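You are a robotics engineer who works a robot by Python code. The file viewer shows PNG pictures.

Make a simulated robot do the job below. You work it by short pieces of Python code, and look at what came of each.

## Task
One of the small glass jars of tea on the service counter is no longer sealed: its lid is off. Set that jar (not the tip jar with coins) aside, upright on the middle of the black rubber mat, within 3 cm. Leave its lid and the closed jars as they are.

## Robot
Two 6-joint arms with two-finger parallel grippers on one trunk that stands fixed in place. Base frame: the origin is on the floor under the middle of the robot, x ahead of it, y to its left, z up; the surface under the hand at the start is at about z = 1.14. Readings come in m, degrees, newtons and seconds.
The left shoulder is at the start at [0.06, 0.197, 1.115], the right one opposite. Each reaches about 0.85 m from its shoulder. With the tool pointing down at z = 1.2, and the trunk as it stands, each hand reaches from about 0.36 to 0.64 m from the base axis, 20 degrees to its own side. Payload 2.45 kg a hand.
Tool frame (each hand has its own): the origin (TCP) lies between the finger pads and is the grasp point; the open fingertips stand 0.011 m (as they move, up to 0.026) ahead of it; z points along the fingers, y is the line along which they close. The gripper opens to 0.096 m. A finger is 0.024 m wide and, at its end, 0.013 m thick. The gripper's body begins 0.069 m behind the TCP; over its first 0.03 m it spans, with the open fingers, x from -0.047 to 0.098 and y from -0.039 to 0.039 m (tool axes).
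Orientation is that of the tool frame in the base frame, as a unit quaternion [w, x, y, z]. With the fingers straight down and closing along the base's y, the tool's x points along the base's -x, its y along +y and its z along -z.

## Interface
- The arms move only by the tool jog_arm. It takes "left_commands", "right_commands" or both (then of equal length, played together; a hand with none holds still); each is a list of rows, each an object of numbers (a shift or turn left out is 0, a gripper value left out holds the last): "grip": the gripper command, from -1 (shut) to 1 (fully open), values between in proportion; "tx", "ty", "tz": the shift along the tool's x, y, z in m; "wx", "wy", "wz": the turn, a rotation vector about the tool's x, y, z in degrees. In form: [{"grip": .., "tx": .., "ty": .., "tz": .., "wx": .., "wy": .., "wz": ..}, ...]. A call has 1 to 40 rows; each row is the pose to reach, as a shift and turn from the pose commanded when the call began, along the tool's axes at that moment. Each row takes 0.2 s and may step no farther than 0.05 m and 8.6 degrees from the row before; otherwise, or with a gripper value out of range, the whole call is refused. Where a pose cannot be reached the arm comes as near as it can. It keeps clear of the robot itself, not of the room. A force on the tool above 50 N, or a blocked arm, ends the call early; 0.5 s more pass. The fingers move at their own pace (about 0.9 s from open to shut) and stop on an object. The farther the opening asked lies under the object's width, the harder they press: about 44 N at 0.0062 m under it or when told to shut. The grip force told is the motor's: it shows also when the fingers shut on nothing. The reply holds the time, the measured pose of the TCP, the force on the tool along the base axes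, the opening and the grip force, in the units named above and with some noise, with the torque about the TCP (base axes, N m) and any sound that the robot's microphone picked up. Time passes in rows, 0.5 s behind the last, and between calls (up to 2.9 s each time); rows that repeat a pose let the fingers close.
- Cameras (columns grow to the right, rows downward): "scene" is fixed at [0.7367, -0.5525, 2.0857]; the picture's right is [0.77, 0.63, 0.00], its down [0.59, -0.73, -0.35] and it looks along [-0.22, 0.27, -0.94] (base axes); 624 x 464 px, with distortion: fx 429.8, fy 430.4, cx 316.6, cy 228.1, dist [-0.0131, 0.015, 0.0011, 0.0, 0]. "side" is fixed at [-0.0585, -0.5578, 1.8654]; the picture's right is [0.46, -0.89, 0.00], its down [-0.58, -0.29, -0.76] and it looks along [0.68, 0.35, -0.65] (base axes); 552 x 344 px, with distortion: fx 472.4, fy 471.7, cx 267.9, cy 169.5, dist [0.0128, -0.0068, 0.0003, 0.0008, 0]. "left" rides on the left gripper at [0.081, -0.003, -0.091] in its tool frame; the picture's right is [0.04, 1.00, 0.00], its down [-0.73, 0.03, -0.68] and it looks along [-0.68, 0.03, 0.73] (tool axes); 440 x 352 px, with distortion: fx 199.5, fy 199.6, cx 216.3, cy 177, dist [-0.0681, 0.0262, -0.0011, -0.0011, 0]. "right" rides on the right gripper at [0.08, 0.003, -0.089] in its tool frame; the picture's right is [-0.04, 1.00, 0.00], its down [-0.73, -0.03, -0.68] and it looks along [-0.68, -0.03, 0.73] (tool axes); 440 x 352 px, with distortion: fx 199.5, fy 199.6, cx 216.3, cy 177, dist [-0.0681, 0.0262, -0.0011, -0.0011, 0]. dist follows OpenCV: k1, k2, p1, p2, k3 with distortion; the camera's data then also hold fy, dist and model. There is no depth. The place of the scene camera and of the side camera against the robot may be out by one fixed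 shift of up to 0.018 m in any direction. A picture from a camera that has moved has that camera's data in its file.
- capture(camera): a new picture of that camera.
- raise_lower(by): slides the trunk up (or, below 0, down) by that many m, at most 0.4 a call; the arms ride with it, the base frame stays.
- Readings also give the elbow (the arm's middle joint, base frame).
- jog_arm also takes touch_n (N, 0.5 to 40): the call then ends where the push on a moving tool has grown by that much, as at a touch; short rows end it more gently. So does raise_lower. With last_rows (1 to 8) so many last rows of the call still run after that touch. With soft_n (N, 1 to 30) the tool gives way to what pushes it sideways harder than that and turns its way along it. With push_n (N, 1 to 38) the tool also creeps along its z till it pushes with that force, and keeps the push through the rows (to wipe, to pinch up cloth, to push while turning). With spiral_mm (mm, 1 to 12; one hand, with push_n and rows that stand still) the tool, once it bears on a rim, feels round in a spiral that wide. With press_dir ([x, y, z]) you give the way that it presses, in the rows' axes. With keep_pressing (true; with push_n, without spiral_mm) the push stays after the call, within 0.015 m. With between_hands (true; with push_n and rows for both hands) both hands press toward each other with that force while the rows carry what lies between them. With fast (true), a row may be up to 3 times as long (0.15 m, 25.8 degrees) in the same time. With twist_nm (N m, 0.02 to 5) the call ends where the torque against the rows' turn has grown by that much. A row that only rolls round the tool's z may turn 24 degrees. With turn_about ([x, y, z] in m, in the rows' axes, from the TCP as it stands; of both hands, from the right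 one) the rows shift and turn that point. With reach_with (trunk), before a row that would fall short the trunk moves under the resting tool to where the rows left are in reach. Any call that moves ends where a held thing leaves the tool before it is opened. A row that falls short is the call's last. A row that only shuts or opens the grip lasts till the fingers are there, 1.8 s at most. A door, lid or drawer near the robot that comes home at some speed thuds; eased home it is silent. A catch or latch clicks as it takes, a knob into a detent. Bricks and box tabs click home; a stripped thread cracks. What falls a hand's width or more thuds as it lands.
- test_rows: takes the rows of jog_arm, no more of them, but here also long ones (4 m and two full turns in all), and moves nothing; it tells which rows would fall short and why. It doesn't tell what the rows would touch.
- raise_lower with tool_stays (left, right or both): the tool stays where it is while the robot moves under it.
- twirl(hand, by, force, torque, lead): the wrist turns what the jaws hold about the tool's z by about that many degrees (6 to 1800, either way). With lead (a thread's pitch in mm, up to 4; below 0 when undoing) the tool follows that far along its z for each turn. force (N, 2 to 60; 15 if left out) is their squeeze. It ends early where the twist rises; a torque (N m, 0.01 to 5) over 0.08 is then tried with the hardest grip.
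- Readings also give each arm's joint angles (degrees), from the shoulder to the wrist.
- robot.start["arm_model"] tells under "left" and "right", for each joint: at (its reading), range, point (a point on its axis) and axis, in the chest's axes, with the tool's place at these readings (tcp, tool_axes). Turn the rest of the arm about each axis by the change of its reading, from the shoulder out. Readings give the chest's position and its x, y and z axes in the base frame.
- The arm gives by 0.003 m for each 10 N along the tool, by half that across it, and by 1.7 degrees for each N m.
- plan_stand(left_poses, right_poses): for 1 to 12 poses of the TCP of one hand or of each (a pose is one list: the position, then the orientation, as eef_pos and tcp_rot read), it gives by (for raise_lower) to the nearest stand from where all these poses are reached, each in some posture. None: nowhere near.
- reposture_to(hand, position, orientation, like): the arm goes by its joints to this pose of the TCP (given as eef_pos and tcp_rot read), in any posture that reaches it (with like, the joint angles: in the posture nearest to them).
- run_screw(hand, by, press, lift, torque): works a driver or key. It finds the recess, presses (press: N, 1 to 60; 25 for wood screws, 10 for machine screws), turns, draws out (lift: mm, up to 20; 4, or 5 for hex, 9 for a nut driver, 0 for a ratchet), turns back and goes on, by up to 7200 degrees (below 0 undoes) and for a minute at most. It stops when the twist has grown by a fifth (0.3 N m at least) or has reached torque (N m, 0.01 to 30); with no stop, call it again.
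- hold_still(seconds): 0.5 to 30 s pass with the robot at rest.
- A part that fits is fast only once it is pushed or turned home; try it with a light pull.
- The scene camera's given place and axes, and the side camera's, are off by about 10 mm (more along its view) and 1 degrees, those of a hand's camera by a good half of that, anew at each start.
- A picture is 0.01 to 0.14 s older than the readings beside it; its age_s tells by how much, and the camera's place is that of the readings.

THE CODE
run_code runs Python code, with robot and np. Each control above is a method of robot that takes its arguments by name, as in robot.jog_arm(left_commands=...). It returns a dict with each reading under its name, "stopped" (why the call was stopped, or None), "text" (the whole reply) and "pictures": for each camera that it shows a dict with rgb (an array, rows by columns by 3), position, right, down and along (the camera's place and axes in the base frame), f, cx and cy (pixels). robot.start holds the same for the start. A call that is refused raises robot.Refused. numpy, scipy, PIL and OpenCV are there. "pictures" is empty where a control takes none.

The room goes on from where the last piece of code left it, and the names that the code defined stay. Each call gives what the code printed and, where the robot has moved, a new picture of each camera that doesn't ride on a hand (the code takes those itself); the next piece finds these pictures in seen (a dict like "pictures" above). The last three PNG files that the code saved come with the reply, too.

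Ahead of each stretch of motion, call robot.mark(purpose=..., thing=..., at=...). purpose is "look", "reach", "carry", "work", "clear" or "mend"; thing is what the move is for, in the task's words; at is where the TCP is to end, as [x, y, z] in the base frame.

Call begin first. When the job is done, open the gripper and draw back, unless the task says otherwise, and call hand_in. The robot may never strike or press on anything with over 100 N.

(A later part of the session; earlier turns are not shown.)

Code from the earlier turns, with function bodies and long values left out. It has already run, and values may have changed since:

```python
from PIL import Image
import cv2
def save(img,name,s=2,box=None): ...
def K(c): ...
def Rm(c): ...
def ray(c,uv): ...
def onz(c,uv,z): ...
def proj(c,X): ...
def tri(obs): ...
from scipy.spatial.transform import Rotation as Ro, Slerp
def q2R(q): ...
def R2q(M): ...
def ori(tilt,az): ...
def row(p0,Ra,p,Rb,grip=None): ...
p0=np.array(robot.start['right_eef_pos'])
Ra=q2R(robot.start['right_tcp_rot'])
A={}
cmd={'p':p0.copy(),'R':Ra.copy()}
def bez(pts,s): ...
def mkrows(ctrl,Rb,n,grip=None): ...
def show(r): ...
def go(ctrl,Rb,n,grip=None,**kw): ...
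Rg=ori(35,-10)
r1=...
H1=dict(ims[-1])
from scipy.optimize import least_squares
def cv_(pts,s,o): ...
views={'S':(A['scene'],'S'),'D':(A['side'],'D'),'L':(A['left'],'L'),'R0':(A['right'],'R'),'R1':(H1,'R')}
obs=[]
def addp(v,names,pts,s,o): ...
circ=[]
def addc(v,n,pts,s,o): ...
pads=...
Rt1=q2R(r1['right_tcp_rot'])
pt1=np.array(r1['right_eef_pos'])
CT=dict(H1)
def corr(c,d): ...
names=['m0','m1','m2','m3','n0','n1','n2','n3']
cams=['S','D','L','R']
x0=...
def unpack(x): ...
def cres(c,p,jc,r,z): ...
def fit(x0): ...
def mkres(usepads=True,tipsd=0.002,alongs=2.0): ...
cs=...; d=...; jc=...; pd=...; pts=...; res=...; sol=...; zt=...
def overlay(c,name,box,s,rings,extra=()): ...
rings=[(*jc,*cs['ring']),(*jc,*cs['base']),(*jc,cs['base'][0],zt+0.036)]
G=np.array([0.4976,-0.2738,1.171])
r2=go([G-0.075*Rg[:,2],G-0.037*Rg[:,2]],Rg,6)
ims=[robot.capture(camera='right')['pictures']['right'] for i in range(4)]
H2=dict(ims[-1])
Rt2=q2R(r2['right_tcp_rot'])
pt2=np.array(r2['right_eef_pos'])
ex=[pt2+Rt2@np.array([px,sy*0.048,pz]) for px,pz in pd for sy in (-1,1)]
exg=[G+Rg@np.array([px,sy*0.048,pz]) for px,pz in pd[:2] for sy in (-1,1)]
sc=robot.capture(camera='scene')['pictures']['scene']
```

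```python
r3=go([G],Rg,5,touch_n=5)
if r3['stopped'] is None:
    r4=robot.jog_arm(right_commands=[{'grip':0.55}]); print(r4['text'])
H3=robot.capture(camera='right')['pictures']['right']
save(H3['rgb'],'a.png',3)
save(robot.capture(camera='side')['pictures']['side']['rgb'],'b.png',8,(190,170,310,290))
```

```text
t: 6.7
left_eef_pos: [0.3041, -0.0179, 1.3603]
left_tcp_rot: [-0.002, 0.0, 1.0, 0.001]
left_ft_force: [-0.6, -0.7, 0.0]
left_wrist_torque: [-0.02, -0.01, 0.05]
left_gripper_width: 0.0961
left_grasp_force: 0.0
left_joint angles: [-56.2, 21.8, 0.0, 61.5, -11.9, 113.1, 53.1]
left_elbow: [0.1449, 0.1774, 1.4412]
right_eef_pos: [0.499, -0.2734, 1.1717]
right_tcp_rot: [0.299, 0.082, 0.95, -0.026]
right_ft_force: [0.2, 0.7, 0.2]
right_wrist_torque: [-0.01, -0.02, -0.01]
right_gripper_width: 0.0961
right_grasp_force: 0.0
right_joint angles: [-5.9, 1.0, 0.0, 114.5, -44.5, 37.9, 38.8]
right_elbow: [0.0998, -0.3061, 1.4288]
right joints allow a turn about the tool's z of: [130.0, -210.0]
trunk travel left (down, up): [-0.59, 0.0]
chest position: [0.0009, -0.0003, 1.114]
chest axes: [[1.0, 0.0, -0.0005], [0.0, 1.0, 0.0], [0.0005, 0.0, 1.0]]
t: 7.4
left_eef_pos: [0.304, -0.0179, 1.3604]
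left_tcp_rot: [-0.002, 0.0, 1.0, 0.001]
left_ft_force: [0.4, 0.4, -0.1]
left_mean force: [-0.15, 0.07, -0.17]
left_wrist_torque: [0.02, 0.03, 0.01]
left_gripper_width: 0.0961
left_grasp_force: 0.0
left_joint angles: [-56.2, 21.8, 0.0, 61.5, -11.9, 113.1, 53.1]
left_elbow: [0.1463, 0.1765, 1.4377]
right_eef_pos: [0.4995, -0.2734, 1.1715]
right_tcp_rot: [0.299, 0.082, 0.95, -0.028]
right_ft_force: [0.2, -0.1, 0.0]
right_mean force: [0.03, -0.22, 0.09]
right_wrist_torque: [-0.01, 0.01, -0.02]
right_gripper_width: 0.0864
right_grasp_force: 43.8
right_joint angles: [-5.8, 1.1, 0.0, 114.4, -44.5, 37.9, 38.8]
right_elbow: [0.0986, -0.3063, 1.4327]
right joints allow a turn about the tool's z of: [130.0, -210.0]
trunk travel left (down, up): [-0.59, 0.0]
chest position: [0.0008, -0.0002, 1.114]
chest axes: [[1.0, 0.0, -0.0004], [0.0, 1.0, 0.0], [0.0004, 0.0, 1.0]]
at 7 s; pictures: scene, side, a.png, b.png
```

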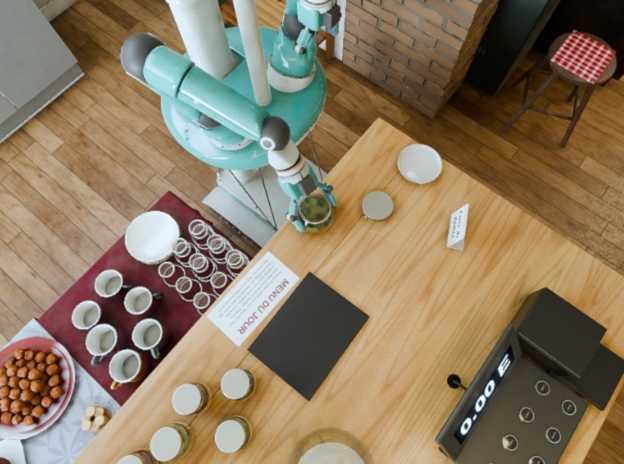

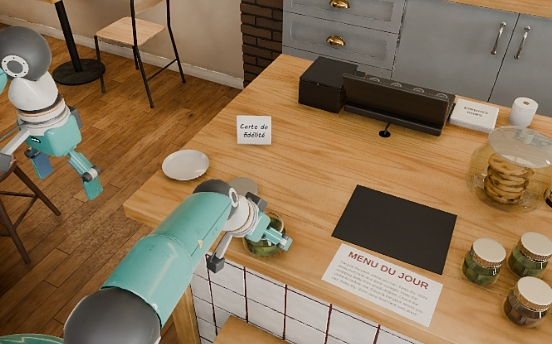

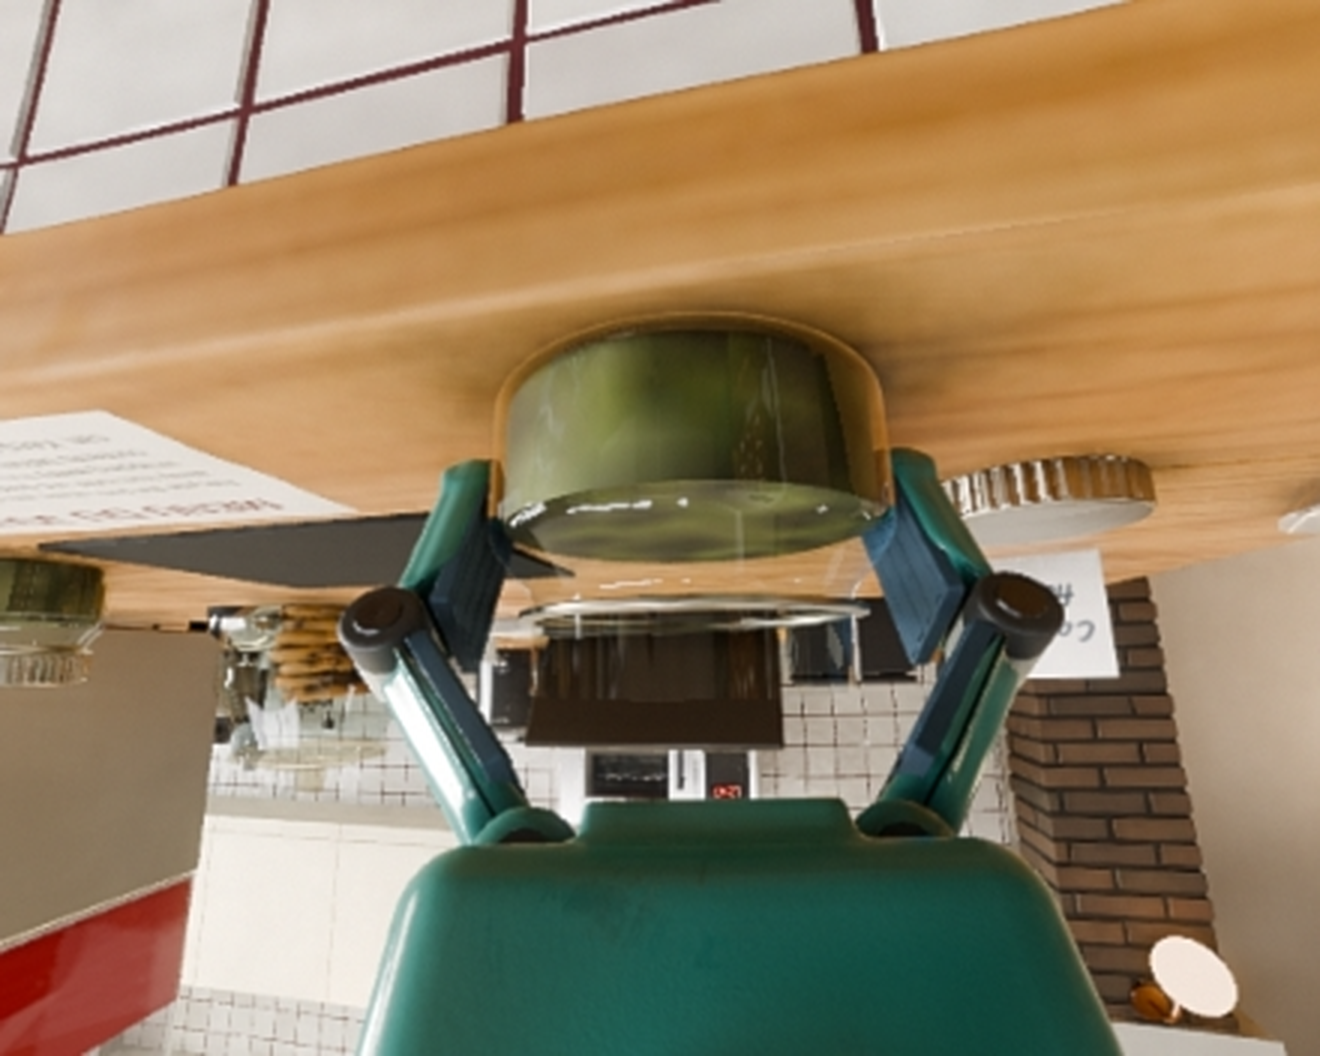

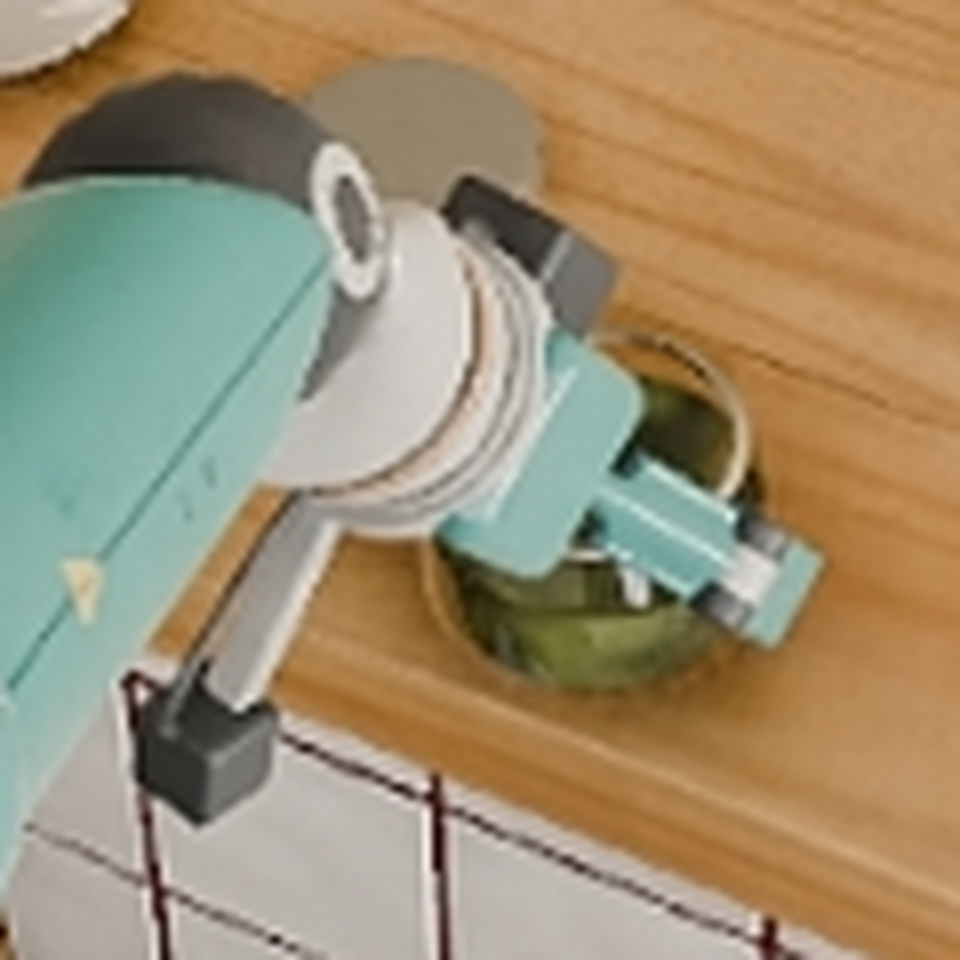

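```python
Rp=ori(35,-25); M=np.array([0.6565,-0.496,1.173])
ctrl=[G+[0,0,0.085],M+[-0.01,0.012,0.07],M+[0,0,0.014]]
rows=mkrows(ctrl,Rp,15)
t=robot.test_rows(right_commands=rows+[row(cmd['p'],cmd['R'],M-[0,0,0.005],Rp),row(cmd['p'],cmd['R'],M-0.06*Rp[:,2],Rp),row(cmd['p'],cmd['R'],M-0.14*Rp[:,2],Rp)])['text']; print(t)
if 'every row' in t:
    robot.mark(purpose='carry',thing='the open jar of tea to the middle of the black rubber mat',at=M.round(3).tolist())
    r5=go(ctrl,Rp,15)
    H4=robot.capture(camera='right')['pictures']['right']
    save(H4['rgb'],'a.png',3)
    sc=robot.capture(camera='scene')['pictures']['scene']
    mc=np.mean([pts[n] for n in names[:4]],0)
    overlay(corr(sc,d['S']),'b.png',(235,260,385,410),7,[(mc[0],mc[1],cs['ring'][0],cs['ring'][1]+0.016)],[pts[n] for n in names[:4]])
```

```text
every row is in reach
t: 9.4
left_eef_pos: [0.3043, -0.0191, 1.3598]
left_tcp_rot: [-0.002, 0.0, 1.0, 0.001]
left_ft_force: [0.1, -1.3, -0.3]
left_wrist_torque: [0.04, -0.01, -0.01]
left_gripper_width: 0.0961
left_grasp_force: 0.2
left_joint angles: [-56.2, 21.8, 0.0, 61.5, -12.0, 113.1, 53.1]
left_elbow: [0.1461, 0.1773, 1.4393]
right_eef_pos: [0.5914, -0.4021, 1.2304]
right_tcp_rot: [0.294, 0.151, 0.942, -0.047]
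right_ft_force: [0.5, 0.0, -0.1]
right_wrist_torque: [0.02, 0.02, -0.03]
right_gripper_width: 0.0739
right_grasp_force: 0.0
right_joint angles: [7.4, 16.0, 0.0, 75.8, -28.3, 51.8, 14.9]
right_elbow: [0.1831, -0.3225, 1.4014]
right joints allow a turn about the tool's z of: [150.0, -180.0]
trunk travel left (down, up): [-0.59, 0.0]
chest position: [0.0013, 0.0006, 1.1136]
chest axes: [[1.0, 0.0, -0.0012], [0.0, 1.0, 0.0005], [0.0012, -0.0005, 1.0]]
stopped in row 9 (right hand): the held thing left the tool; the commanded pose is now the measured one
at 9 s; pictures: scene, side, a.png, b.png
```

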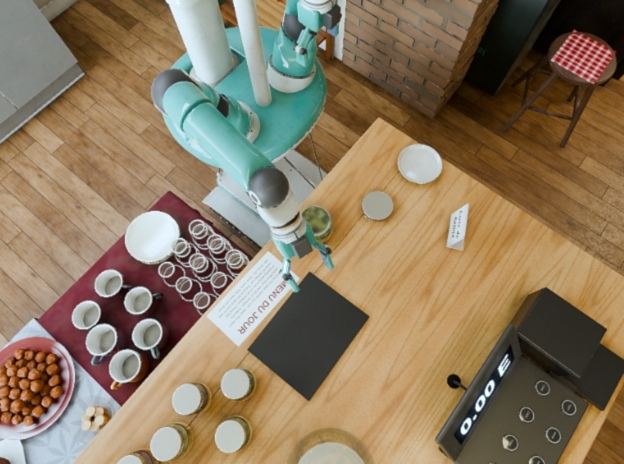

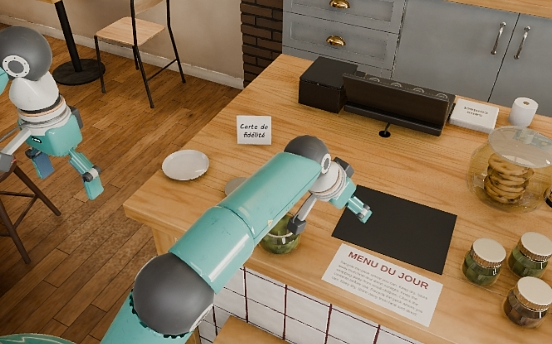

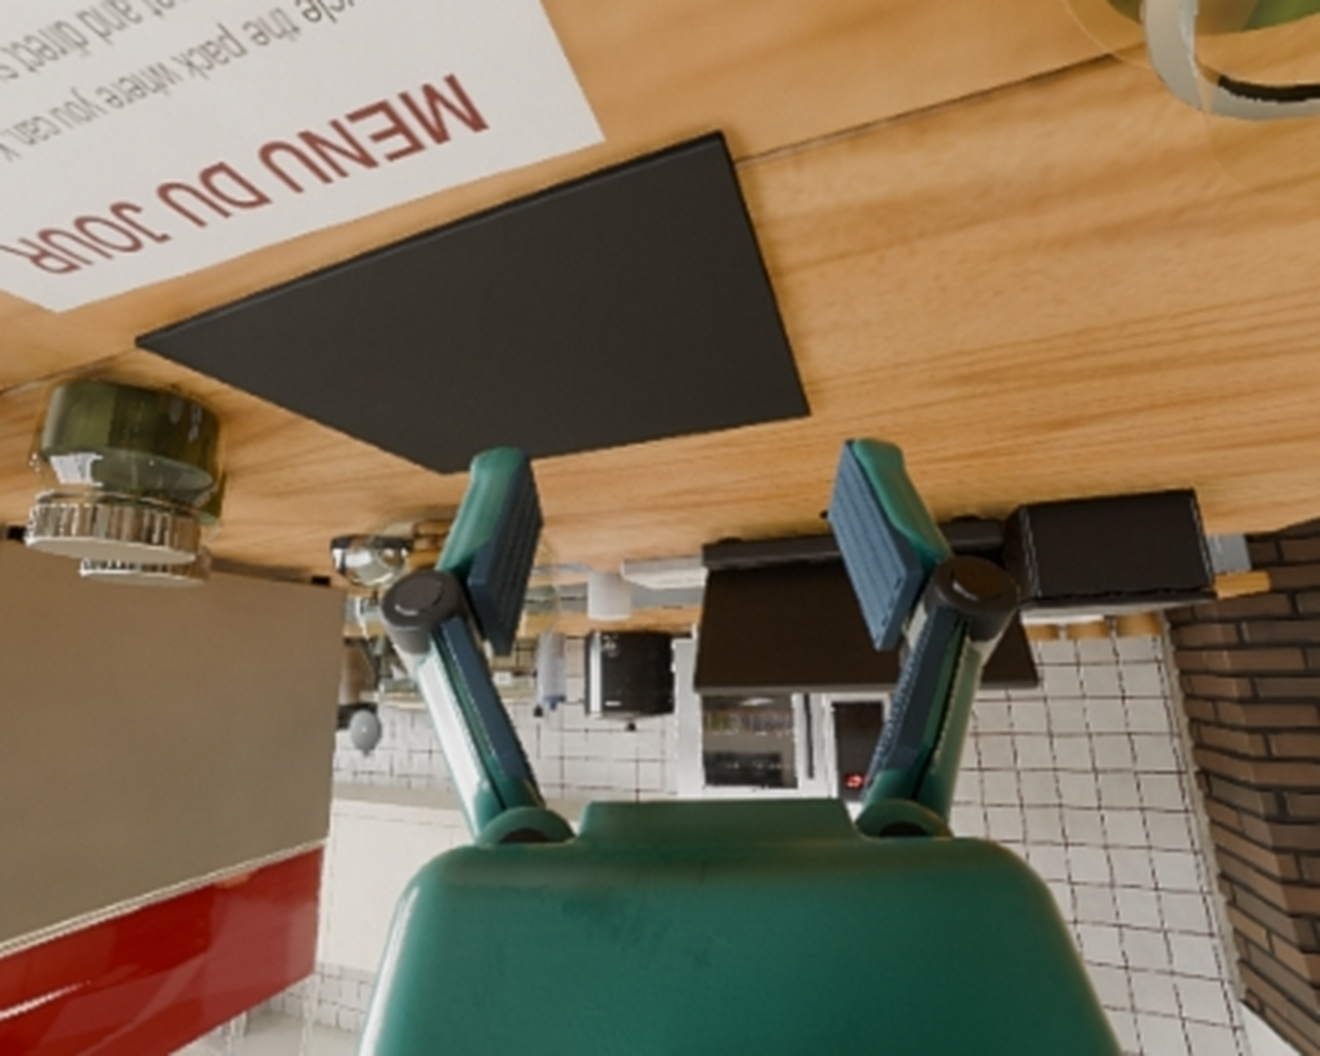

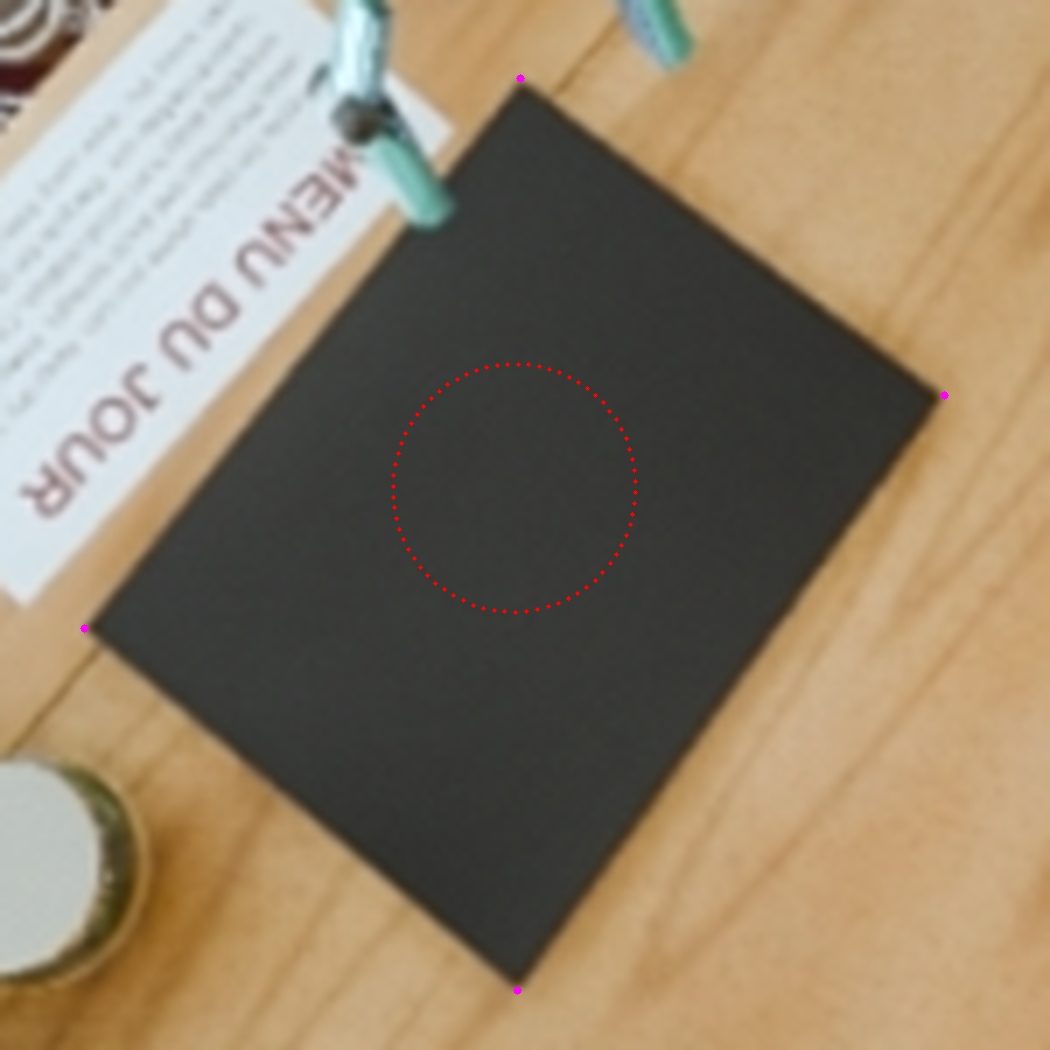

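```python
B={}
for c in ['scene','side','left','right']:
    ims=[robot.capture(camera=c)['pictures'][c] for i in range(5)]
    B[c]=dict(ims[0]); B[c]['rgb']=np.mean([i['rgb'] for i in ims],0)
def crop(c,box,s):
    im=Image.fromarray(np.asarray(c['rgb']).astype(np.uint8)).crop(box); return np.array(im.resize((im.width*s,im.height*s),Image.LANCZOS))
Image.fromarray(np.hstack([crop(B['scene'],(280,185,350,255),10),crop(B['side'],(245,195,315,265),10)])).save('a.png')
save(B['left']['rgb'],'b.png',10,(0,130,130,240))
save(H3['rgb'],'c.png',7,(130,90,330,250))
```

```text
at 9 s; pictures: a.png, b.png, c.png
```

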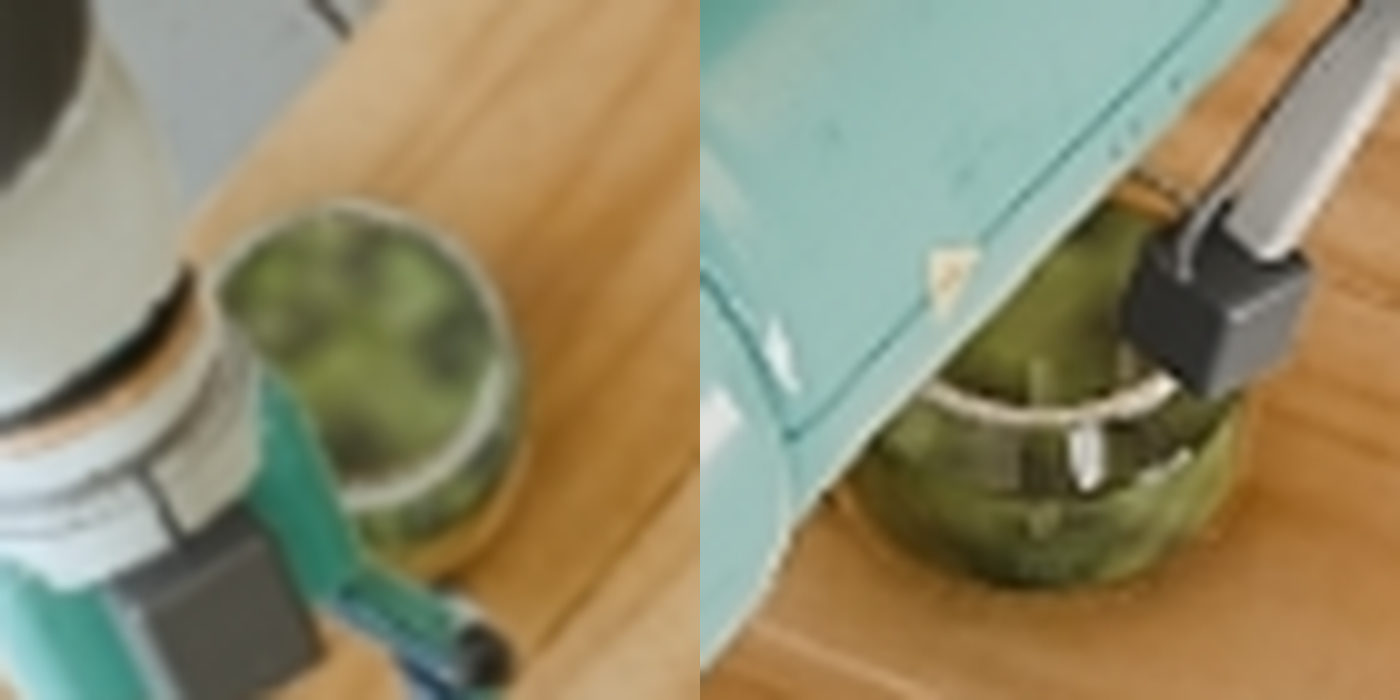

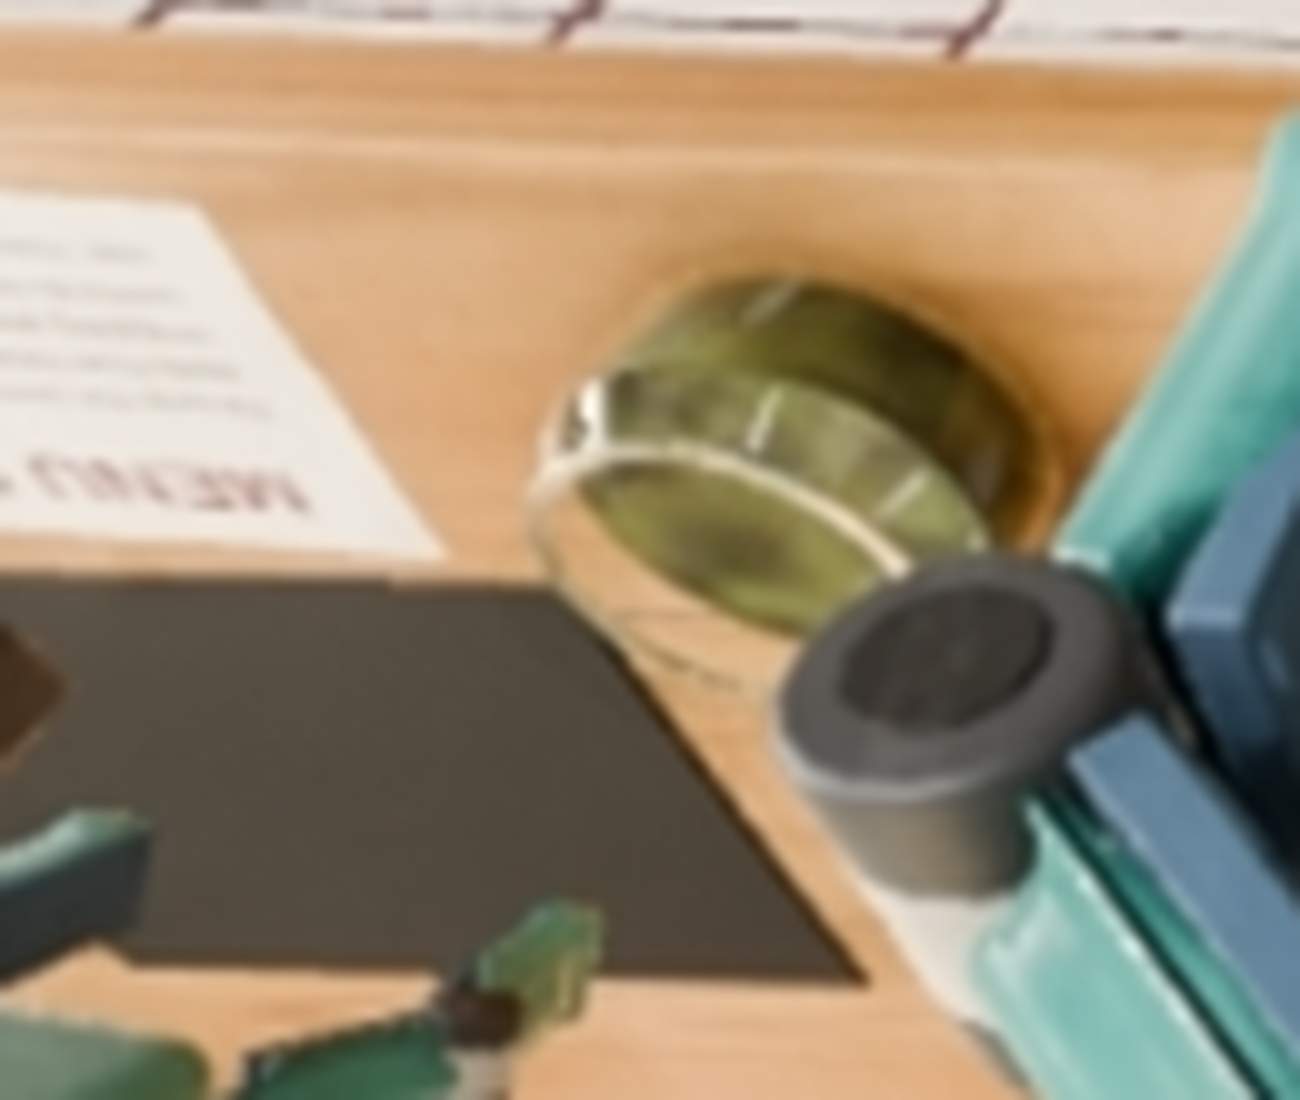

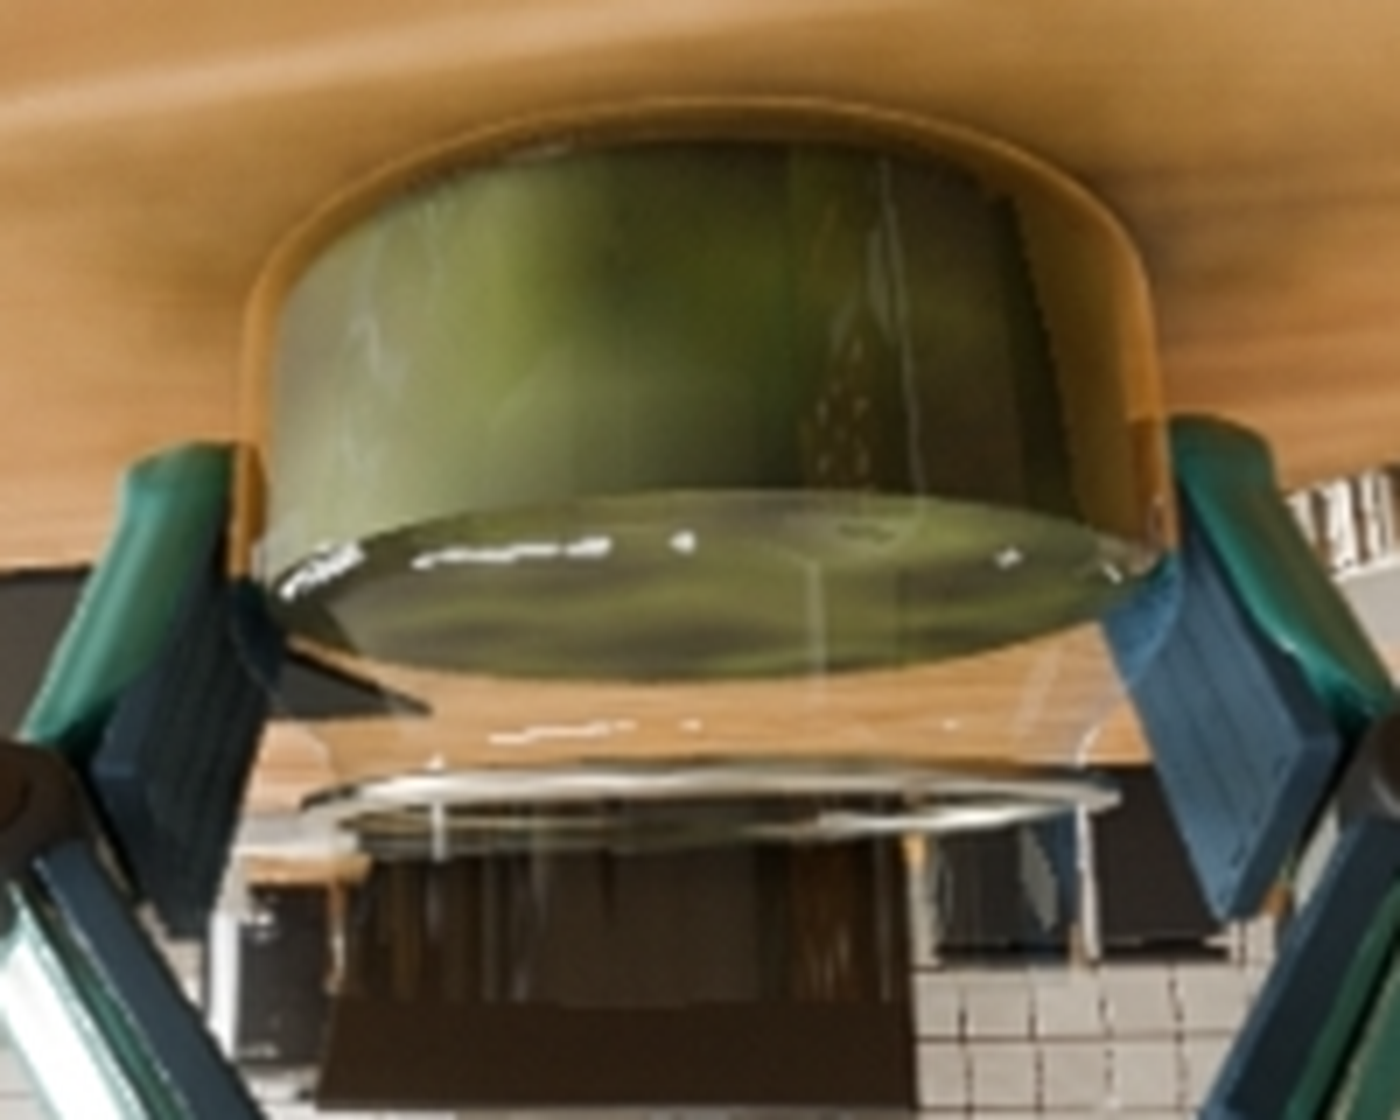

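```python
views.update({'R2':(H2,'R'),'R3':(H3,'R'),'R4':(B['right'],'R')})
addc('R2','ring',[(312,615),(360,570),(460,549),(580,541),(700,547),(800,568),(860,600),(820,642),(720,665),(560,679),(420,669),(350,645)],6,(130,65))
addc('R2','base',[(320,185),(440,118),(590,93),(720,108),(830,160)],6,(130,65))
addc('R2','tea',[(275,470),(330,405),(440,360),(590,345),(720,355),(830,390),(886,440),(830,520),(570,576),(320,535)],6,(130,65))
addp('R2',['m0','m1'],[(122,526),(378,683)],6,(130,65))
addc('R3','base',[(330,205),(500,125),(720,94),(900,110),(1060,180)],7,(130,90))
addc('R3','tea',[(400,528),(550,497),(720,488),(900,495),(1050,522),(1050,632),(880,668),(680,682),(480,670),(350,645)],7,(130,90))
addp('R3',['m1'],[(432,712)],7,(130,90)); addp('R3',['m3','n0','n1'],[(38,547),(102,410),(357,512)],3,(0,0))
addp('R4',['m0','m1','m2','m3','n1','n2'],[(722,135),(810,414),(443,475),(134,345),(605,140),(58,313)],3,(0,0))
for tipsd in [0.0005,0.002]:
    res=mkres(True,tipsd); sol=fit(sol.x); d,zt,pts,jc,cs,pd=unpack(sol.x)
    Rt3=q2R(r4['right_tcp_rot']); pt3=np.array(r4['right_eef_pos'])
    ct=corr(CT,d['R'])
    for uv,sy in zip(cv_([(255,445),(1135,420)],7,(130,90)),(-1,1)):
        o,dd=ray(ct,uv); X=o+dd*(sy*0.0432-o[1])/dd[1]; print('tip tool',X.round(4),'above counter',(pt3+Rt3@X)[2]-zt)
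    print('jar in tool at grasp',Rt3.T@(np.r_[jc,pt3[2]]-pt3))
    new=[('scene','S','ring',cv_([(222,285),(270,228),(350,205),(440,230),(495,300),(503,370),(470,450),(400,490),(355,497)],10,(280,185))),
     ('side','D','ring',cv_([(235,385),(290,408),(350,416),(420,405),(470,380)],10,(245,195))),
     ('left','L','ring',cv_([(533,510),(570,465),(650,450),(750,472),(840,520),(900,570),(560,585),(680,665)],10,(0,130)))]
    f=lambda q:[cres(corr(B[c],d[k]),p,q,*cs[n]) for c,k,n,ps in new for p in ps]
    s2=least_squares(f,jc+[0.015,-0.02],x_scale=0.01); j2=s2.x; print('new jar',j2,np.round(s2.fun,1)); print()
overlay(corr(H3,d['R']),'a.png',(130,90,330,250),7,[(*jc,0.0435,zt),(*jc,0.0435,zt+0.032),(*jc,0.034,zt+0.066)])
```

```text
rms 0.8788684362695454 max 7.301939373525893
S [ -2.2   4.7 -28.3] [-0.44 -0.09  0.42]
D [ 11.1 -12.2  -8. ] [-0.96 -0.28 -0.2 ]
L [-3.8  4.3 -6. ] [-0.16  0.32 -0.57]
R [ -9.7  -2.1 -16.9] [ 0.14  0.12 -0.42]
zt 1.1407178940576657 0.0008674792537000078 jar [ 0.49738125 -0.27325605] [0.00067695 0.00036992] {'ring': (np.float64(0.035529658955891545), np.float64(1.190456775450909)), 'base': (np.float64(0.042335530399898236), np.float64(1.1417178940576655)), 'tea': (np.float64(0.04082571839179687), np.float64(1.1713003941386824))}
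pads [[ 0.012   0.0103]
 [-0.0107  0.01  ]
 [-0.0073 -0.0351]
 [ 0.0146 -0.0353]]
mat [ 0.66023006 -0.4949352   1.14271789] [array([ 0.5719, -0.3861,  1.1427]), array([ 0.7423, -0.3822,  1.1427]), array([ 0.7486, -0.6036,  1.1427]), array([ 0.5781, -0.6078,  1.1427])]
tip tool [ 0.0138 -0.0432  0.0121] above counter 0.013147310266219847
tip tool [0.0137 0.0432 0.0129] above counter 0.012146311455601966
jar in tool at grasp [ 0.00173121 -0.00022401 -0.00120937]
new jar [ 0.51593429 -0.29592848] [-0.2  0.9  1.2  1.1  0.3 -0.3 -0.3 -0.9 -1.  -0.2 -0.1 -0.  -0.  -0.1
  0.8 -0.5 -0.9 -1.1 -1.2 -0.6  1.3  0.7]

rms 0.8208985346967379 max 5.506904246304109
S [ -1.7   4.2 -30.4] [-0.44 -0.1   0.48]
D [ 11.6 -12.4  -9.5] [-0.88 -0.3  -0.14]
L [-3.3  5.9 -8. ] [-0.15  0.34 -0.52]
R [ -9.6  -0.3 -17.6] [ 0.11  0.12 -0.35]
zt 1.1424502204528189 0.001128136203924177 jar [ 0.49779922 -0.2731906 ] [0.00067725 0.00032559] {'ring': (np.float64(0.03568520633039647), np.float64(1.192231463918744)), 'base': (np.float64(0.042554020012780816), np.float64(1.1434502204528187)), 'tea': (np.float64(0.04101260150022756), np.float64(1.1730879758742698))}
pads [[ 0.012   0.0072]
 [-0.0107  0.0071]
 [-0.0082 -0.0369]
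 [ 0.0137 -0.0371]]
mat [ 0.66035909 -0.49492387  1.14445022] [array([ 0.572 , -0.386 ,  1.1445]), array([ 0.7428, -0.3822,  1.1445]), array([ 0.7486, -0.6037,  1.1445]), array([ 0.578 , -0.6078,  1.1445])]
tip tool [ 0.0128 -0.0432  0.0106] above counter 0.013252733366414748
tip tool [0.0129 0.0432 0.0109] above counter 0.012555081874908725
jar in tool at grasp [ 1.40274790e-03 -8.73752321e-05 -9.80391254e-04]
new jar [ 0.51622411 -0.29582607] [-0.2  0.9  1.1  1.1  0.3 -0.3 -0.3 -0.9 -1.  -0.3 -0.2 -0.1 -0.  -0.1
  0.8 -0.5 -0.9 -1.1 -1.2 -0.6  1.3  0.7]
at 9 s; pictures: a.png
```

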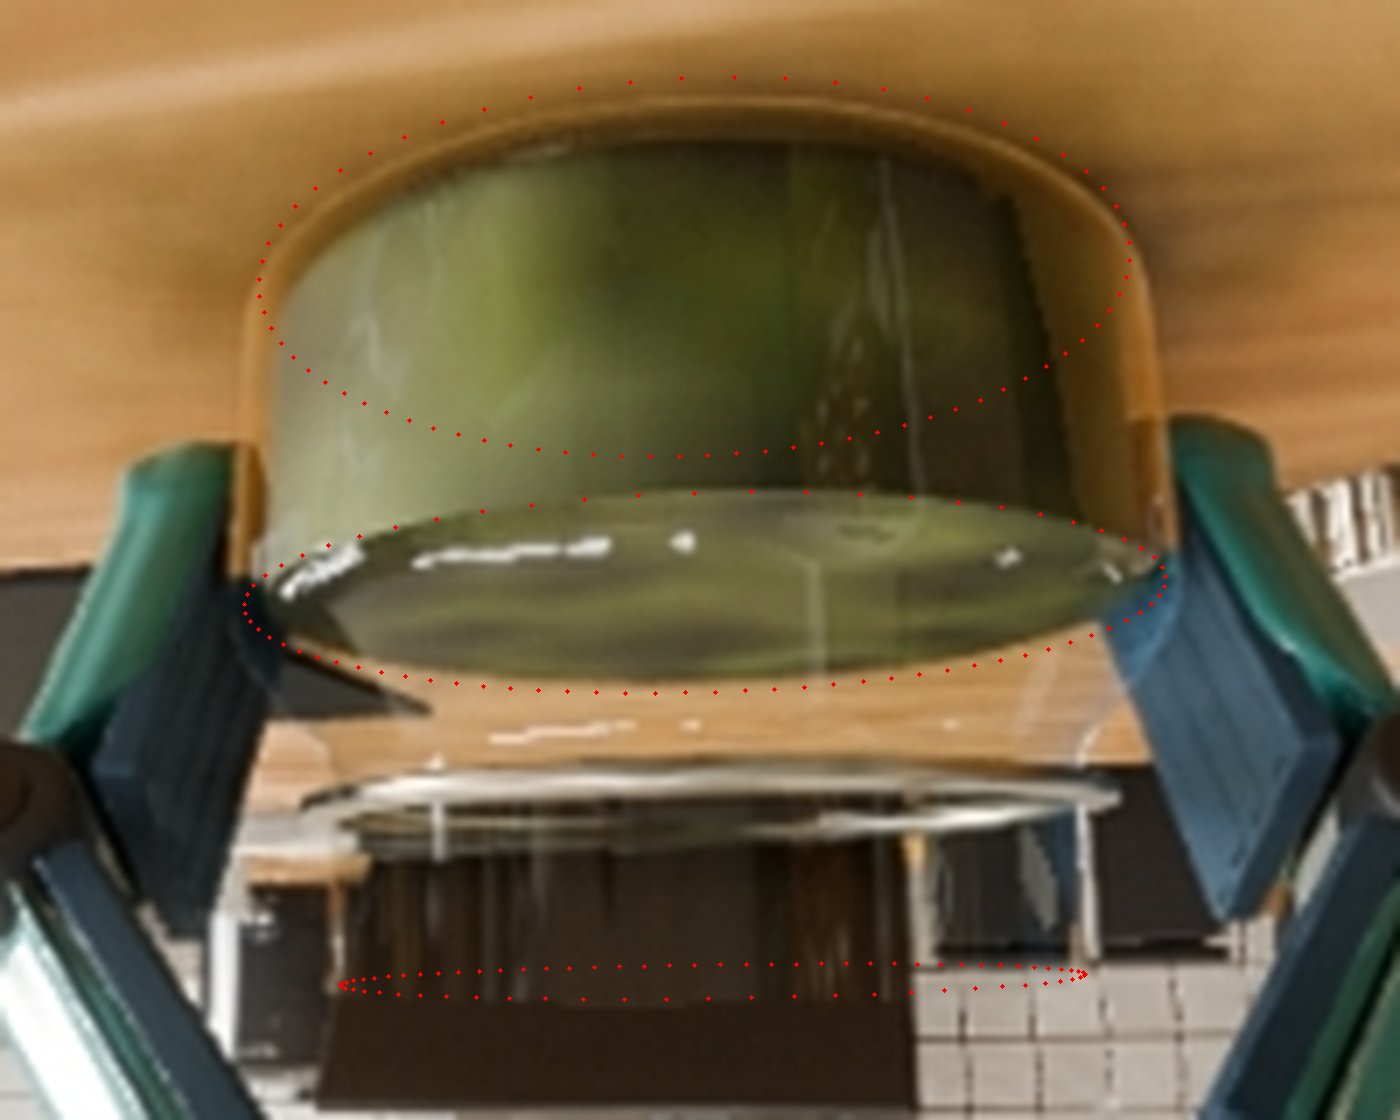

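```python
Rg2=ori(35,-15); fw=np.array([np.cos(np.radians(-15)),np.sin(np.radians(-15)),0])
G2=np.r_[j2,1.1635]+0.002*fw
ctrl=[[0.565,-0.37,1.295],G2-0.165*Rg2[:,2]+0.04*fw,G2-0.11*Rg2[:,2],G2-0.05*Rg2[:,2]]
fp=np.array([[x,sy*y,z] for x in(-.013,0,.013) for sy in(-1,1) for y in(.046,.055,.064) for z in(.013,-.01,-.04)]+[[x,y,z] for x in(.06,.098) for y in(-.02,.02) for z in(-.069,-.1)])
sl=Slerp([0,1],Ro.from_matrix([cmd['R'],Rg2])); cl=[]
for s in np.linspace(0,1,21):
    p=bez([cmd['p']]+ctrl,s); X=p+fp@sl(s).as_matrix().T; rr=np.linalg.norm(X[:,:2]-j2,axis=1)
    c=min(np.hypot(np.maximum(rr-r_,0),np.maximum(X[:,2]-z_,0)).min() for r_,z_ in[(0.035,1.21),(0.038,1.195),(0.044,1.178)]); cl.append(c)
print(np.round(cl,3))
t=robot.test_rows(right_commands=mkrows(ctrl,Rg2,14,1))['text']; print(t)
if 'every row' in t and min(cl)>0.009:
    robot.mark(purpose='mend',thing='the open jar of tea',at=G2.round(3).tolist())
    r6=go(ctrl,Rg2,14,1)
    ims=[robot.capture(camera='right')['pictures']['right'] for i in range(4)]
    H5=dict(ims[-1]); H5['rgb']=np.mean([i['rgb'] for i in ims],0)
    rings=[(*j2,*cs['ring']),(*j2,*cs['base']),(*j2,*cs['tea'])]
    overlay(corr(H5,d['R']),'a.png',(130,55,330,230),6,rings)
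    save(H5['rgb'],'b.png',3)
    print('cmd',cmd['p'])
```

```text
[0.032 0.041 0.05  0.049 0.046 0.046 0.049 0.051 0.051 0.05  0.048 0.045
 0.042 0.04  0.037 0.034 0.029 0.024 0.018 0.013 0.011]
every row is in reach
t: 12.6
left_eef_pos: [0.3031, -0.0174, 1.3603]
left_tcp_rot: [-0.001, 0.0, 1.0, 0.001]
left_ft_force: [0.8, -0.1, 0.5]
left_wrist_torque: [-0.02, 0.02, -0.04]
left_gripper_width: 0.0961
left_grasp_force: 0.1
left_joint angles: [-56.2, 21.8, 0.0, 61.5, -11.9, 113.1, 53.1]
left_elbow: [0.1461, 0.1773, 1.4393]
right_eef_pos: [0.4895, -0.2893, 1.2047]
right_tcp_rot: [0.299, 0.123, 0.946, -0.039]
right_ft_force: [-0.5, -0.1, -0.4]
right_wrist_torque: [0.01, -0.04, 0.01]
right_gripper_width: 0.0961
right_grasp_force: 0.0
right_joint angles: [-7.1, -1.6, 0.0, 110.6, -43.3, 45.0, 39.9]
right_elbow: [0.0855, -0.3103, 1.4291]
right joints allow a turn about the tool's z of: [130.0, -210.0]
trunk travel left (down, up): [-0.59, 0.0]
chest position: [-0.0011, -0.0003, 1.1132]
chest axes: [[1.0, 0.0, -0.0004], [0.0, 1.0, 0.0], [0.0004, 0.0, 1.0]]
cmd [ 0.49045435 -0.28892108  1.2044576 ]
at 13 s; pictures: scene, side, a.png, b.png
```

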